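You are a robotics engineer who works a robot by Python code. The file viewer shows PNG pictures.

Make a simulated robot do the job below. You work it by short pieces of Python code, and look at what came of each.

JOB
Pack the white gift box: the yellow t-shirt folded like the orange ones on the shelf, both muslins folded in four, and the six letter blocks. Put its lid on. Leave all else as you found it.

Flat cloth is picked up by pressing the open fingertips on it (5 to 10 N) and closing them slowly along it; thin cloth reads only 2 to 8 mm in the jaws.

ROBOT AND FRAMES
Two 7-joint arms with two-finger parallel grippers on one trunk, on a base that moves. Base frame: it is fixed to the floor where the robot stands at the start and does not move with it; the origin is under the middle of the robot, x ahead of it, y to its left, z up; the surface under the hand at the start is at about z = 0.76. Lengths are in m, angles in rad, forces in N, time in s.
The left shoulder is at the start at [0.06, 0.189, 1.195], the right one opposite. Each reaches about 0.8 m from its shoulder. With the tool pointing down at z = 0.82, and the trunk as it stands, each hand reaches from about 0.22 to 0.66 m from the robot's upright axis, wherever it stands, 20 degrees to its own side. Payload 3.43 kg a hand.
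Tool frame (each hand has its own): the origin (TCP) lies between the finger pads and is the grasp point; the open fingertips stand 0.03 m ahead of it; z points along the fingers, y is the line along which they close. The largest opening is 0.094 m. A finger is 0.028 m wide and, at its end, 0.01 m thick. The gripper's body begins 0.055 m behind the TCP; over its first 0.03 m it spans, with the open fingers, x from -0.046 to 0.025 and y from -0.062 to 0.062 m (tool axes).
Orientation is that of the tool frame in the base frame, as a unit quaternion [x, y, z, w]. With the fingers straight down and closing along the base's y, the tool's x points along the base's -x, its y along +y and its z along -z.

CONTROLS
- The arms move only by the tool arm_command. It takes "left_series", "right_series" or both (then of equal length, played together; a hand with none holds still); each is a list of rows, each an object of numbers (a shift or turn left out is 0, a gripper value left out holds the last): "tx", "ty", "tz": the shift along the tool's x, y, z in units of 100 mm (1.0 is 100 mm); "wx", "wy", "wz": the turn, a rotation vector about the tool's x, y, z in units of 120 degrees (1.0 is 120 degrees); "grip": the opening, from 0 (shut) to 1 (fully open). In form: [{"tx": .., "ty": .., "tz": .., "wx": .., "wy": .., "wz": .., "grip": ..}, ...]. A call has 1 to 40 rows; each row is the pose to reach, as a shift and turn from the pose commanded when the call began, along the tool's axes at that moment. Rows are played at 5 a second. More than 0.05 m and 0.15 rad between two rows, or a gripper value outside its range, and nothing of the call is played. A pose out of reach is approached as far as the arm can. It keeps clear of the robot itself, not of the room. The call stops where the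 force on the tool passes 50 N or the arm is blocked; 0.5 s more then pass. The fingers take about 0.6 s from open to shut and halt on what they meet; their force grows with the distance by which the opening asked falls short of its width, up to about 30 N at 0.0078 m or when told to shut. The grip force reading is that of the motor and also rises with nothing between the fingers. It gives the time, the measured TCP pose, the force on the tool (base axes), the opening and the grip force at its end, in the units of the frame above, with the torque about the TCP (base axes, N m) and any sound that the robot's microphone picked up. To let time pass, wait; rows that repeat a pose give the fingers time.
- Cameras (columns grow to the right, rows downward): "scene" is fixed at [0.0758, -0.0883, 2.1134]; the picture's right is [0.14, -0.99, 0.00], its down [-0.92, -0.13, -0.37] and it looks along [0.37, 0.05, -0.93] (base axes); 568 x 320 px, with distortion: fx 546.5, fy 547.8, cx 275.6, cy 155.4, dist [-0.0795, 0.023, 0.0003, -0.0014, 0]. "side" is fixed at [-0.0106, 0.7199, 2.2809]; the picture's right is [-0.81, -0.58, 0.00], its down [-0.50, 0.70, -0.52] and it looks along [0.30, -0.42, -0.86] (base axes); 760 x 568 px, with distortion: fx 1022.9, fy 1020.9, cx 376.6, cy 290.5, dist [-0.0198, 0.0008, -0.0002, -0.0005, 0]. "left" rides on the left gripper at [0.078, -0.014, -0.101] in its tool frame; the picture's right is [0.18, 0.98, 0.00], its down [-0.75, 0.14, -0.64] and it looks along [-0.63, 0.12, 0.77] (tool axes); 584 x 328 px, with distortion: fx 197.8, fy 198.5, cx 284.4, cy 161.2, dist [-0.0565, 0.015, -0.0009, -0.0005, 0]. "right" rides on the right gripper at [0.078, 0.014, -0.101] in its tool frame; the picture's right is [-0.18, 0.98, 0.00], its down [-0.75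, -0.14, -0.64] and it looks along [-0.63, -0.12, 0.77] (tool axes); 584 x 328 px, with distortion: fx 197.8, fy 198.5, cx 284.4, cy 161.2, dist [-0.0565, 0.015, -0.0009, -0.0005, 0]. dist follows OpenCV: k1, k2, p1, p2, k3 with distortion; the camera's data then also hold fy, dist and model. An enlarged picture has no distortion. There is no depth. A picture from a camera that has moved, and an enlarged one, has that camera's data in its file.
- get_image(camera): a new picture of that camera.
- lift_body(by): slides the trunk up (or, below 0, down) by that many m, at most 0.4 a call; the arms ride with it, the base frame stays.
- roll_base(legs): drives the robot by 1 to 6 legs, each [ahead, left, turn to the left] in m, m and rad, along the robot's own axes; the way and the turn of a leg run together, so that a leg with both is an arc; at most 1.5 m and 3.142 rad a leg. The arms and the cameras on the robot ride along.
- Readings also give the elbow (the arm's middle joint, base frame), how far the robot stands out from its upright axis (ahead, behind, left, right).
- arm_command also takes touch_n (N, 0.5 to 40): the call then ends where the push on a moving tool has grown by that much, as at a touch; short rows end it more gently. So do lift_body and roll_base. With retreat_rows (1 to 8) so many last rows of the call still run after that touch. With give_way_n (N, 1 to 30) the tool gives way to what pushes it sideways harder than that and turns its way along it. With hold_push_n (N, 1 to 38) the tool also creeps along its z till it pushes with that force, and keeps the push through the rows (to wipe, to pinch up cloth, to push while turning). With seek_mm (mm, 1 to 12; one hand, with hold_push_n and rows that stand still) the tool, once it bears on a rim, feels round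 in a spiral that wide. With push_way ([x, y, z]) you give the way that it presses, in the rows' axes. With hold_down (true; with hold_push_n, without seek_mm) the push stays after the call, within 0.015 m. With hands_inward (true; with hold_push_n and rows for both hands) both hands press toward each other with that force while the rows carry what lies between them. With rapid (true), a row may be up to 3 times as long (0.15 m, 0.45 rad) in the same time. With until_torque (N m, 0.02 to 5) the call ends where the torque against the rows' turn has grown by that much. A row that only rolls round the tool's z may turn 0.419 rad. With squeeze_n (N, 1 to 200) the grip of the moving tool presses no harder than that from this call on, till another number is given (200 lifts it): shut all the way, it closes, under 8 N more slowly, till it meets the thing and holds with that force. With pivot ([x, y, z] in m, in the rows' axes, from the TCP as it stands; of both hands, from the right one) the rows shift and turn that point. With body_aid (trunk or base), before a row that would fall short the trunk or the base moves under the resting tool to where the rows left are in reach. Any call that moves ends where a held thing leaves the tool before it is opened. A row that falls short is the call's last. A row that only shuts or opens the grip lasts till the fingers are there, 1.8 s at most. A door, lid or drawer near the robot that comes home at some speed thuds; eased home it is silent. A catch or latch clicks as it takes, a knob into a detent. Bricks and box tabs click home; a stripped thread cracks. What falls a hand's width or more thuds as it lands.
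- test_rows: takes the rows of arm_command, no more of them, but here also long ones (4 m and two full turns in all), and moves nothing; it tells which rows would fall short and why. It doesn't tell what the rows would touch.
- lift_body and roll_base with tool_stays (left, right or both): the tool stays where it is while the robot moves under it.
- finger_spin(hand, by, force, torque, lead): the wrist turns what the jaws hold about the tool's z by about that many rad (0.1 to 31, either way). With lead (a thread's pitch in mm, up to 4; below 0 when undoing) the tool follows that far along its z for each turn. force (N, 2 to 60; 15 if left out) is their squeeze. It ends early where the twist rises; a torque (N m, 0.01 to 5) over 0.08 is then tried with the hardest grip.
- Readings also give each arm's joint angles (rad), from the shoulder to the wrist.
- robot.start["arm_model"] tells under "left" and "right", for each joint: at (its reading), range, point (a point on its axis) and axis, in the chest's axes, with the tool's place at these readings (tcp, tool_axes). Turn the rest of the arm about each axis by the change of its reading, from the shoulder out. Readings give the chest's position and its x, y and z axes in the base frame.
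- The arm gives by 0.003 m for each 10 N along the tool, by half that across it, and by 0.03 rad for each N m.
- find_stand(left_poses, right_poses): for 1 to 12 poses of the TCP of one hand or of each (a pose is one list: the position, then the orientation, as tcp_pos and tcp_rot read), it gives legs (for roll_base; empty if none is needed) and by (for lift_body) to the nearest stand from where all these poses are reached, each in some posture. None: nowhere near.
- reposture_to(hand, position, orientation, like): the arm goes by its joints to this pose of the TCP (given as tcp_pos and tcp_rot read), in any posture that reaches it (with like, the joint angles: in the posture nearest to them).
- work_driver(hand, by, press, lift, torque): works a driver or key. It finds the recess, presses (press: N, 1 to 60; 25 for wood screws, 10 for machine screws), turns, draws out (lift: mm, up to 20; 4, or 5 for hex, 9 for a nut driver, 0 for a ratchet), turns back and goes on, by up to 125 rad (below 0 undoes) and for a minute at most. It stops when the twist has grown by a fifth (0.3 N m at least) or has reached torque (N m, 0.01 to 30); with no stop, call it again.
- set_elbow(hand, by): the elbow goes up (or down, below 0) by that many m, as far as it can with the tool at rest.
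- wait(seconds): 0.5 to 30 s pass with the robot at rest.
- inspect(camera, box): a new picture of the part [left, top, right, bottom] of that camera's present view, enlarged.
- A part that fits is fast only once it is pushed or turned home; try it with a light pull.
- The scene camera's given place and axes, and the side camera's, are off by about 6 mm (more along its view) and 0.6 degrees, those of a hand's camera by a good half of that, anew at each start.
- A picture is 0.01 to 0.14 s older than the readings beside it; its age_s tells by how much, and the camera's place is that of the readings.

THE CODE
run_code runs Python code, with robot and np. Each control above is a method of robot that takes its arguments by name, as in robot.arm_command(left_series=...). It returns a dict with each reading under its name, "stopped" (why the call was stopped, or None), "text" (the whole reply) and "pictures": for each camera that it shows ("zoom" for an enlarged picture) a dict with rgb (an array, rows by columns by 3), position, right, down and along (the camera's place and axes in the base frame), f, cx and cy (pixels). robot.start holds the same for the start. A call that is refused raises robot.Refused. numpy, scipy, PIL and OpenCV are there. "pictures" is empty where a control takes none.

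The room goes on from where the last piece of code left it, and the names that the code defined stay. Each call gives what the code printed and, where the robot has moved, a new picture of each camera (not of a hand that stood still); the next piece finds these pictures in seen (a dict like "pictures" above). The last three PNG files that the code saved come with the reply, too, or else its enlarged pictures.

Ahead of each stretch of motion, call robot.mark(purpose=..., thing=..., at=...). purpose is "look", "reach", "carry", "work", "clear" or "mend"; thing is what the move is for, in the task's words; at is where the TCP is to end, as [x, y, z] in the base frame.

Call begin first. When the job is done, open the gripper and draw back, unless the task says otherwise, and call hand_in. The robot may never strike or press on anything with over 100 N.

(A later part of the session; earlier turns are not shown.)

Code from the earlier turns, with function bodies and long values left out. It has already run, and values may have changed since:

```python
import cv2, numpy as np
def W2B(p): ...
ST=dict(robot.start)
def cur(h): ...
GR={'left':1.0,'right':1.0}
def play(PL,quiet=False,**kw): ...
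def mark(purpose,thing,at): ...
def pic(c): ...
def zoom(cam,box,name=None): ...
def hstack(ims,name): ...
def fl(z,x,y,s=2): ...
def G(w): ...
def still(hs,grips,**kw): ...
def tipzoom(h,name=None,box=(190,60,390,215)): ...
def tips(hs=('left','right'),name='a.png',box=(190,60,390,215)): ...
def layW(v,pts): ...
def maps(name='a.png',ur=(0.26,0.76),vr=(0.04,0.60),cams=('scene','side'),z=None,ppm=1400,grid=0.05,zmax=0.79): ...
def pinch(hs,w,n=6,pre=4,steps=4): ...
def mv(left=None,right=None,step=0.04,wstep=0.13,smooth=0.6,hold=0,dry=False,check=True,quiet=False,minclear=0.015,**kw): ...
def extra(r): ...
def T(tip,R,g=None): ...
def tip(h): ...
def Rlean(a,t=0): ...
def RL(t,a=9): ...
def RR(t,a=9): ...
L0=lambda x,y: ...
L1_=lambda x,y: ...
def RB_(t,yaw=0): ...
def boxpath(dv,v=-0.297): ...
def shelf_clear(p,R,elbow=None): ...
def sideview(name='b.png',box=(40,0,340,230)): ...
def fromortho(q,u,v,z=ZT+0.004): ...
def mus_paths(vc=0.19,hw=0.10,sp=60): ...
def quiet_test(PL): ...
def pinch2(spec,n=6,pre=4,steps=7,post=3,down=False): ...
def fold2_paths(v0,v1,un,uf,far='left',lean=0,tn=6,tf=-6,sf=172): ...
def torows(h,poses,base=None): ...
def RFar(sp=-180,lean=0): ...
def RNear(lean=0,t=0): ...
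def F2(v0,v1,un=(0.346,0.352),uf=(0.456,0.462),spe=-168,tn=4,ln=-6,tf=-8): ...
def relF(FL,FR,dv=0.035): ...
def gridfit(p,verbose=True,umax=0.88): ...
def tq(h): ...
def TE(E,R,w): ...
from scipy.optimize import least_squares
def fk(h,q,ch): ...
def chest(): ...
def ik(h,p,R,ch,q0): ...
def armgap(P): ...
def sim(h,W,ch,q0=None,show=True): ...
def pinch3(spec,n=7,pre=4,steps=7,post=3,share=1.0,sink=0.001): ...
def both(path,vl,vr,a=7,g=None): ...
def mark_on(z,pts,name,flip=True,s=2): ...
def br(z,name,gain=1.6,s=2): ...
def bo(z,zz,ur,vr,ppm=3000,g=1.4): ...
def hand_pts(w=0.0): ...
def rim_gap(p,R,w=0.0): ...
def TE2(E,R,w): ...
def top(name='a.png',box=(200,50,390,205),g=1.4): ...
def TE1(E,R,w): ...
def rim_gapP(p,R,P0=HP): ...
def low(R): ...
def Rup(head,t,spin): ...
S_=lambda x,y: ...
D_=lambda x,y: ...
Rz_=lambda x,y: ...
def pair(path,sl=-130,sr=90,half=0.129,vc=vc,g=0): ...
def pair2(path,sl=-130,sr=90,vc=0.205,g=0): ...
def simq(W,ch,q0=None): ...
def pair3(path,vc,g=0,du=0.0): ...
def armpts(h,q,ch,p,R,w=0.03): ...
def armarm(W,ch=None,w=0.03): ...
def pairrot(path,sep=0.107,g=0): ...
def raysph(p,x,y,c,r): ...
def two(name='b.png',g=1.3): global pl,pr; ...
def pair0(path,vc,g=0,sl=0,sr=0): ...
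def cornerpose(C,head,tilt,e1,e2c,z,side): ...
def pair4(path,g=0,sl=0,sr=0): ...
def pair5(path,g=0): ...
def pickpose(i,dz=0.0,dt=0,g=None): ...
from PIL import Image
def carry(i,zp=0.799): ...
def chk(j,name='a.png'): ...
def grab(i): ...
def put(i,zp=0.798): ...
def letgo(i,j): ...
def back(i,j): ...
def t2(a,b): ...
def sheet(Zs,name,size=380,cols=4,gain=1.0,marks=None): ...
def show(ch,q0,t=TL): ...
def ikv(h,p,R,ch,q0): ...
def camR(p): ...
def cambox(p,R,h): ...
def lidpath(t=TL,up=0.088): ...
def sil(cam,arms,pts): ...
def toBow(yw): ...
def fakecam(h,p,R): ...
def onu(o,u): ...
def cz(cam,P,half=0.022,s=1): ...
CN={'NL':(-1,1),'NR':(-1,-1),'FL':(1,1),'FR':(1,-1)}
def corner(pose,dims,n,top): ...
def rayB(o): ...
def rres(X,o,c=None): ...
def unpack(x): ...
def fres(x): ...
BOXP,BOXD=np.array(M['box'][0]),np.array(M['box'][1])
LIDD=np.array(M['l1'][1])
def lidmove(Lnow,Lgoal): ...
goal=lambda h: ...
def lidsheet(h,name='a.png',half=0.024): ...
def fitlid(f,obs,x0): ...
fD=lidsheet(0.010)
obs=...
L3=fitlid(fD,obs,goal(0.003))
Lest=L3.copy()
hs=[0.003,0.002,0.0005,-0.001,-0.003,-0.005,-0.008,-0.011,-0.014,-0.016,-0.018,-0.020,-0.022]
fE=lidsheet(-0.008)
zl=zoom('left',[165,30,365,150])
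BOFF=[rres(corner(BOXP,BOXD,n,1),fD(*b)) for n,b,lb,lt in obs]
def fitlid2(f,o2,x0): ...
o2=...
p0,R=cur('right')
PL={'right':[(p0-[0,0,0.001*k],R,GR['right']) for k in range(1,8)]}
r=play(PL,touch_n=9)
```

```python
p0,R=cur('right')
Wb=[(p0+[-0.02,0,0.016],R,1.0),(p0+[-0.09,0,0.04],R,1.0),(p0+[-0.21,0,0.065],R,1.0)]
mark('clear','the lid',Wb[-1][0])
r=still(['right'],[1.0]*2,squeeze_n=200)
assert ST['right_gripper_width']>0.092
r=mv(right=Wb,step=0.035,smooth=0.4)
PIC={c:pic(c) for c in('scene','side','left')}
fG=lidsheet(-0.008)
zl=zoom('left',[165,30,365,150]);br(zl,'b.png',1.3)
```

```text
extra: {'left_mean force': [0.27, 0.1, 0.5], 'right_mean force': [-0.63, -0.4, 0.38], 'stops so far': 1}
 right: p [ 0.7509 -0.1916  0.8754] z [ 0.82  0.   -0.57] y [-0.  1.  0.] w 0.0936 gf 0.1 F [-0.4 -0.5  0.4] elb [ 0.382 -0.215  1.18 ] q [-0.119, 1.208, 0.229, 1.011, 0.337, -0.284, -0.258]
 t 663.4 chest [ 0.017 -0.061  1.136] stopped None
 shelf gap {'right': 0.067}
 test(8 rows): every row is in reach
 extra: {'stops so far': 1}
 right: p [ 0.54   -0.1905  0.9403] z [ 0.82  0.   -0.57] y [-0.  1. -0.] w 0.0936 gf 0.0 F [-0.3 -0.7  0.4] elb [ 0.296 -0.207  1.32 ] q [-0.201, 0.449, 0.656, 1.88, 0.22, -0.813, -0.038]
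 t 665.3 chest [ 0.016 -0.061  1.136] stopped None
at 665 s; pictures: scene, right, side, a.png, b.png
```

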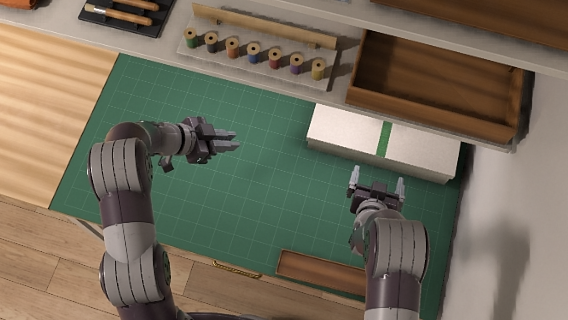

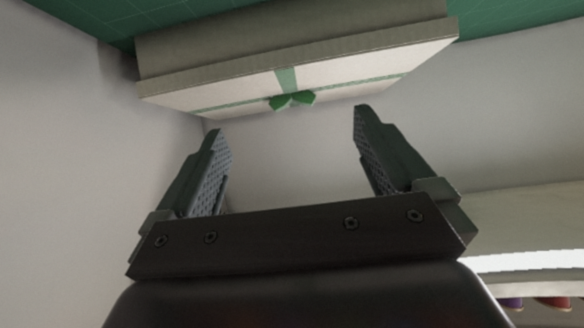

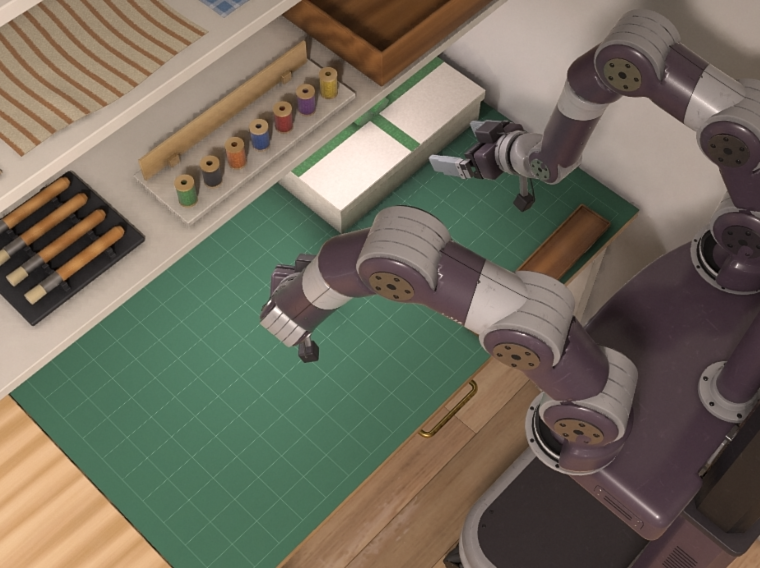

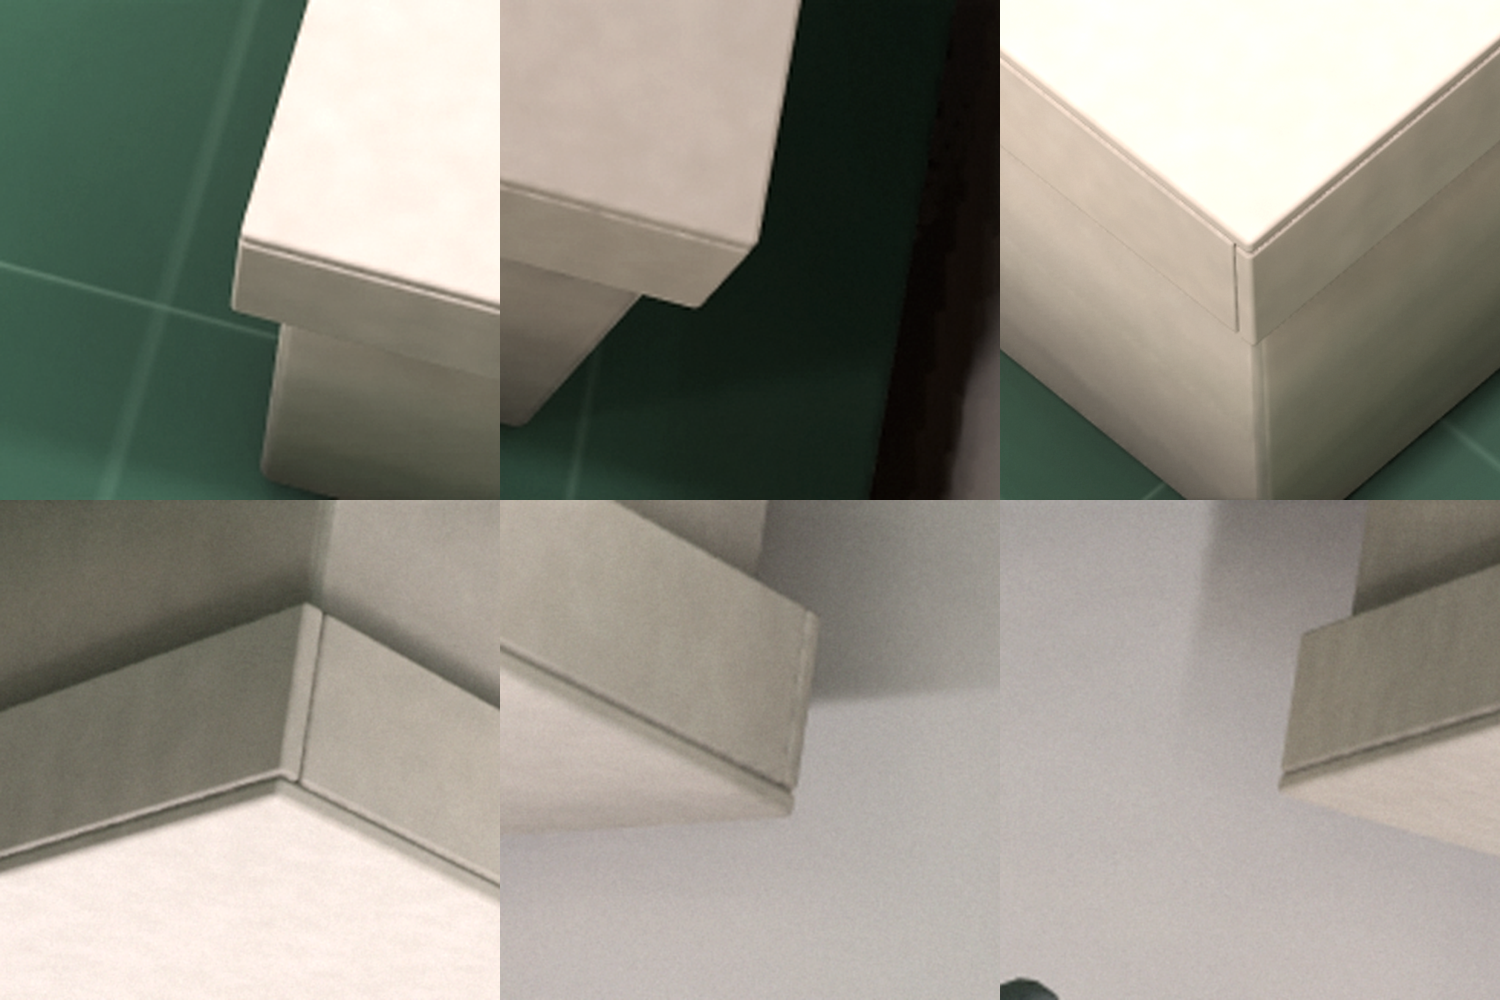

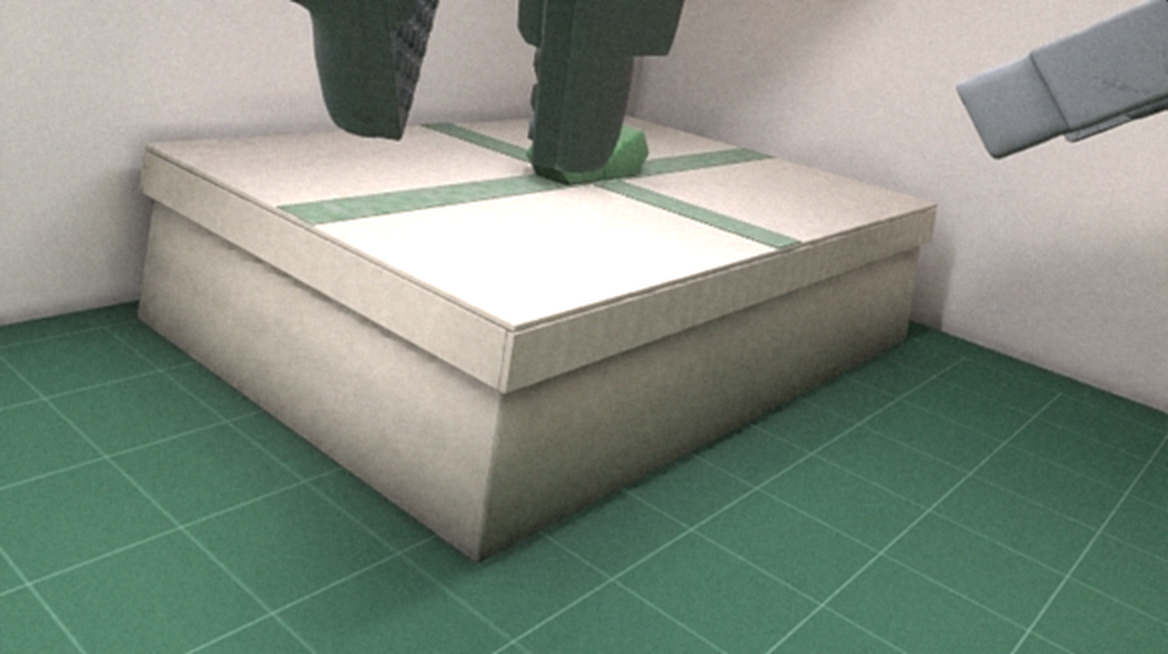

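```python
mark('clear','the left hand (empty, opened at the end)',cur('left')[0])
r=still(['left'],[1.0])
S0=robot.start['pictures'] if 'pictures' in robot.start else robot.start
for c,nm in(('scene','a.png'),('side','b.png')):
    a=Image.fromarray(S0[c]['rgb']);b=Image.fromarray(robot.get_image(camera=c)['pictures'][c]['rgb'])
    k=1.5 if c=='scene' else 1.1
    hstack([x.resize((int(x.width*k),int(x.height*k)),Image.LANCZOS) for x in(a,b)],nm)
```

```text
extra: {'left_mean force': [0.35, 0.09, 0.64], 'right_mean force': [-0.5, -0.54, 0.48], 'stops so far': 1}
 left: p [0.5315 0.1684 0.9685] z [ 0.45 -0.62 -0.65] y [ 0.81  0.59 -0.  ] w 0.0941 gf 0.1 F [0.2 0.1 0.6] elb [0.297 0.229 1.327] q [0.435, 0.642, 0.312, 1.709, 1.356, 0.871, -2.51]
 t 666.5 chest [ 0.016 -0.061  1.136] stopped None
at 667 s; pictures: scene, left, side, a.png, b.png
```

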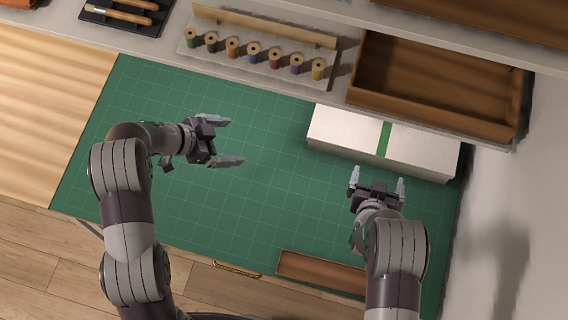

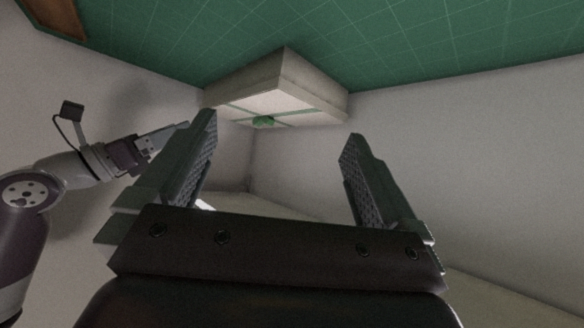

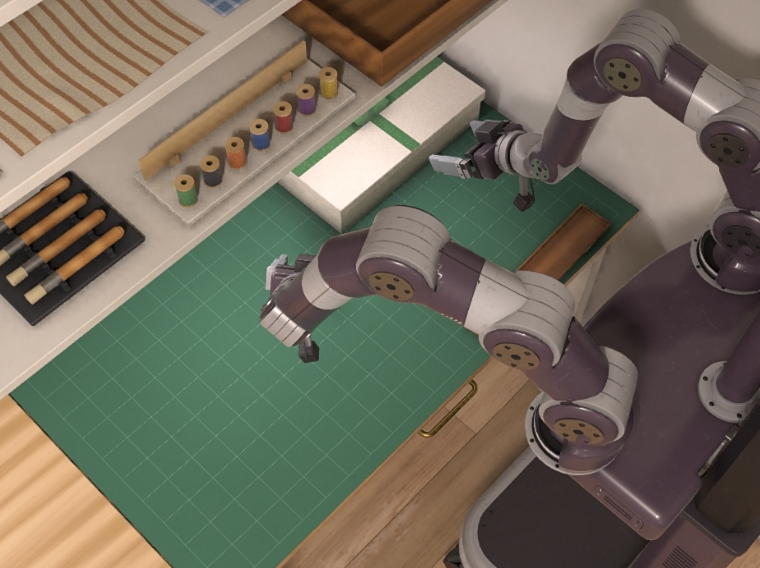

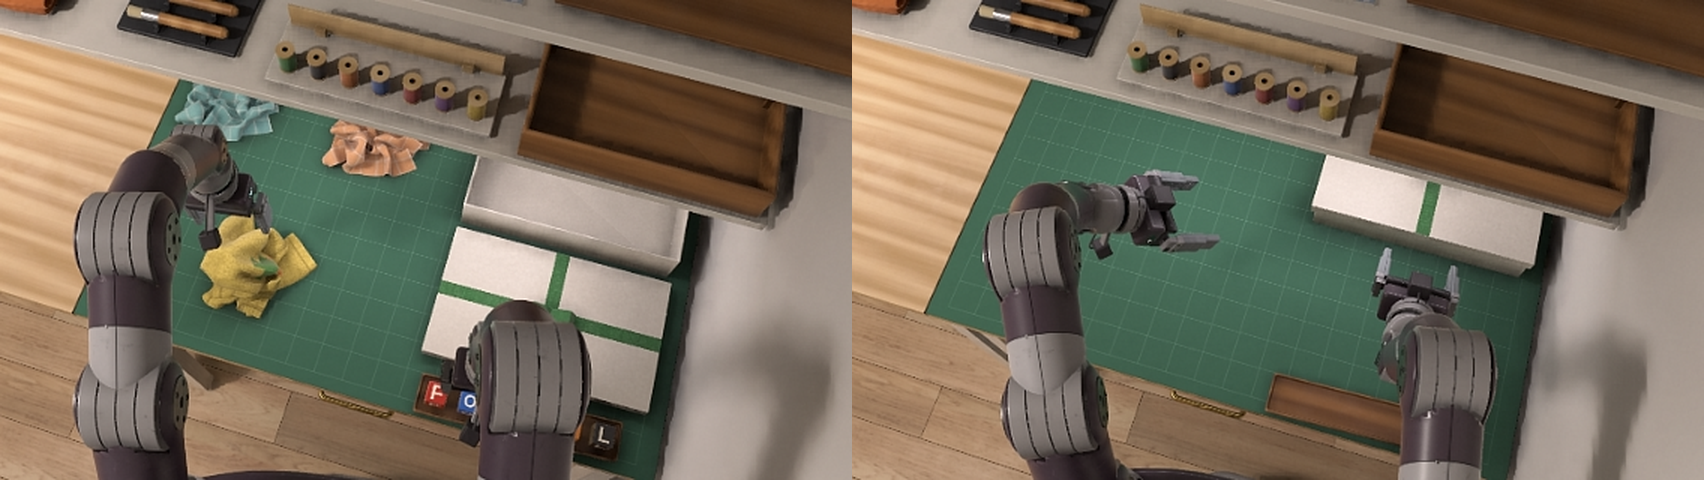

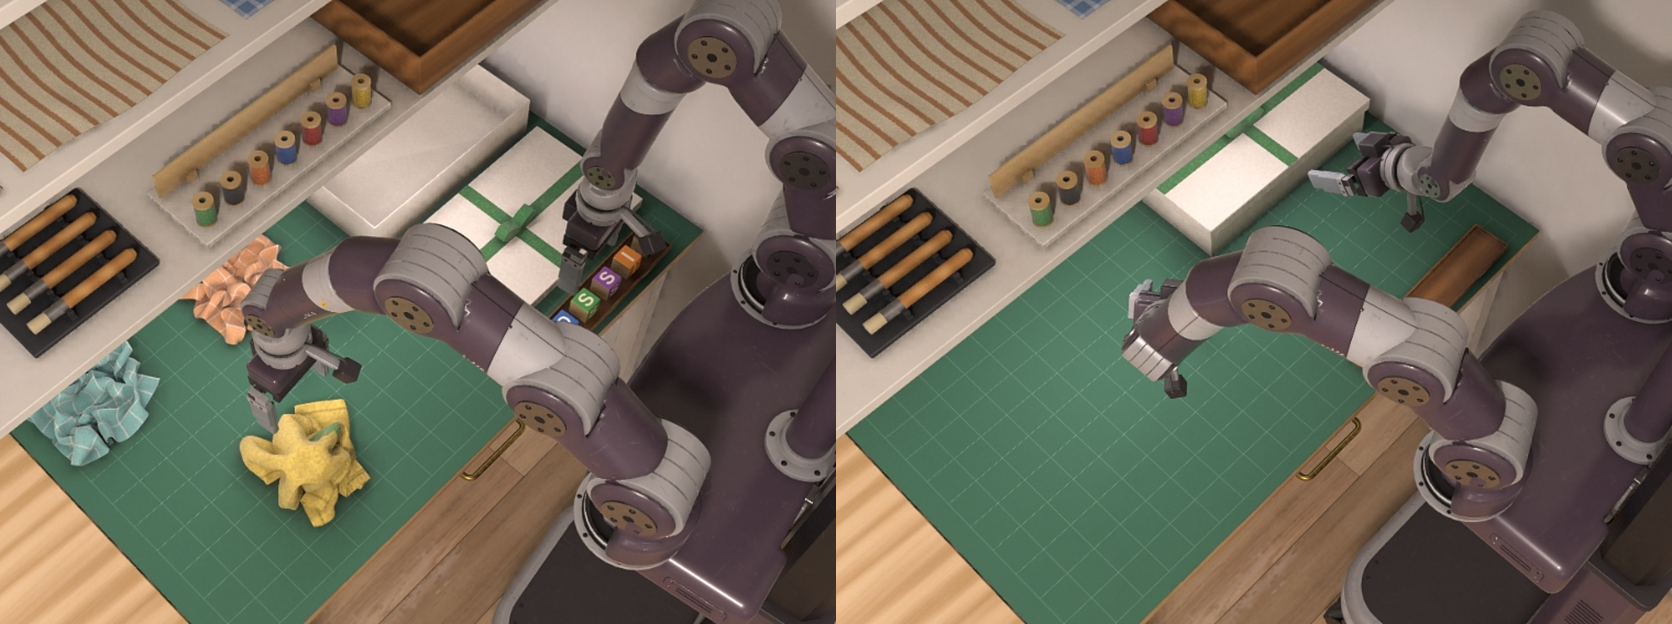

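Request:
hand_in()

```text
Handed in.
```

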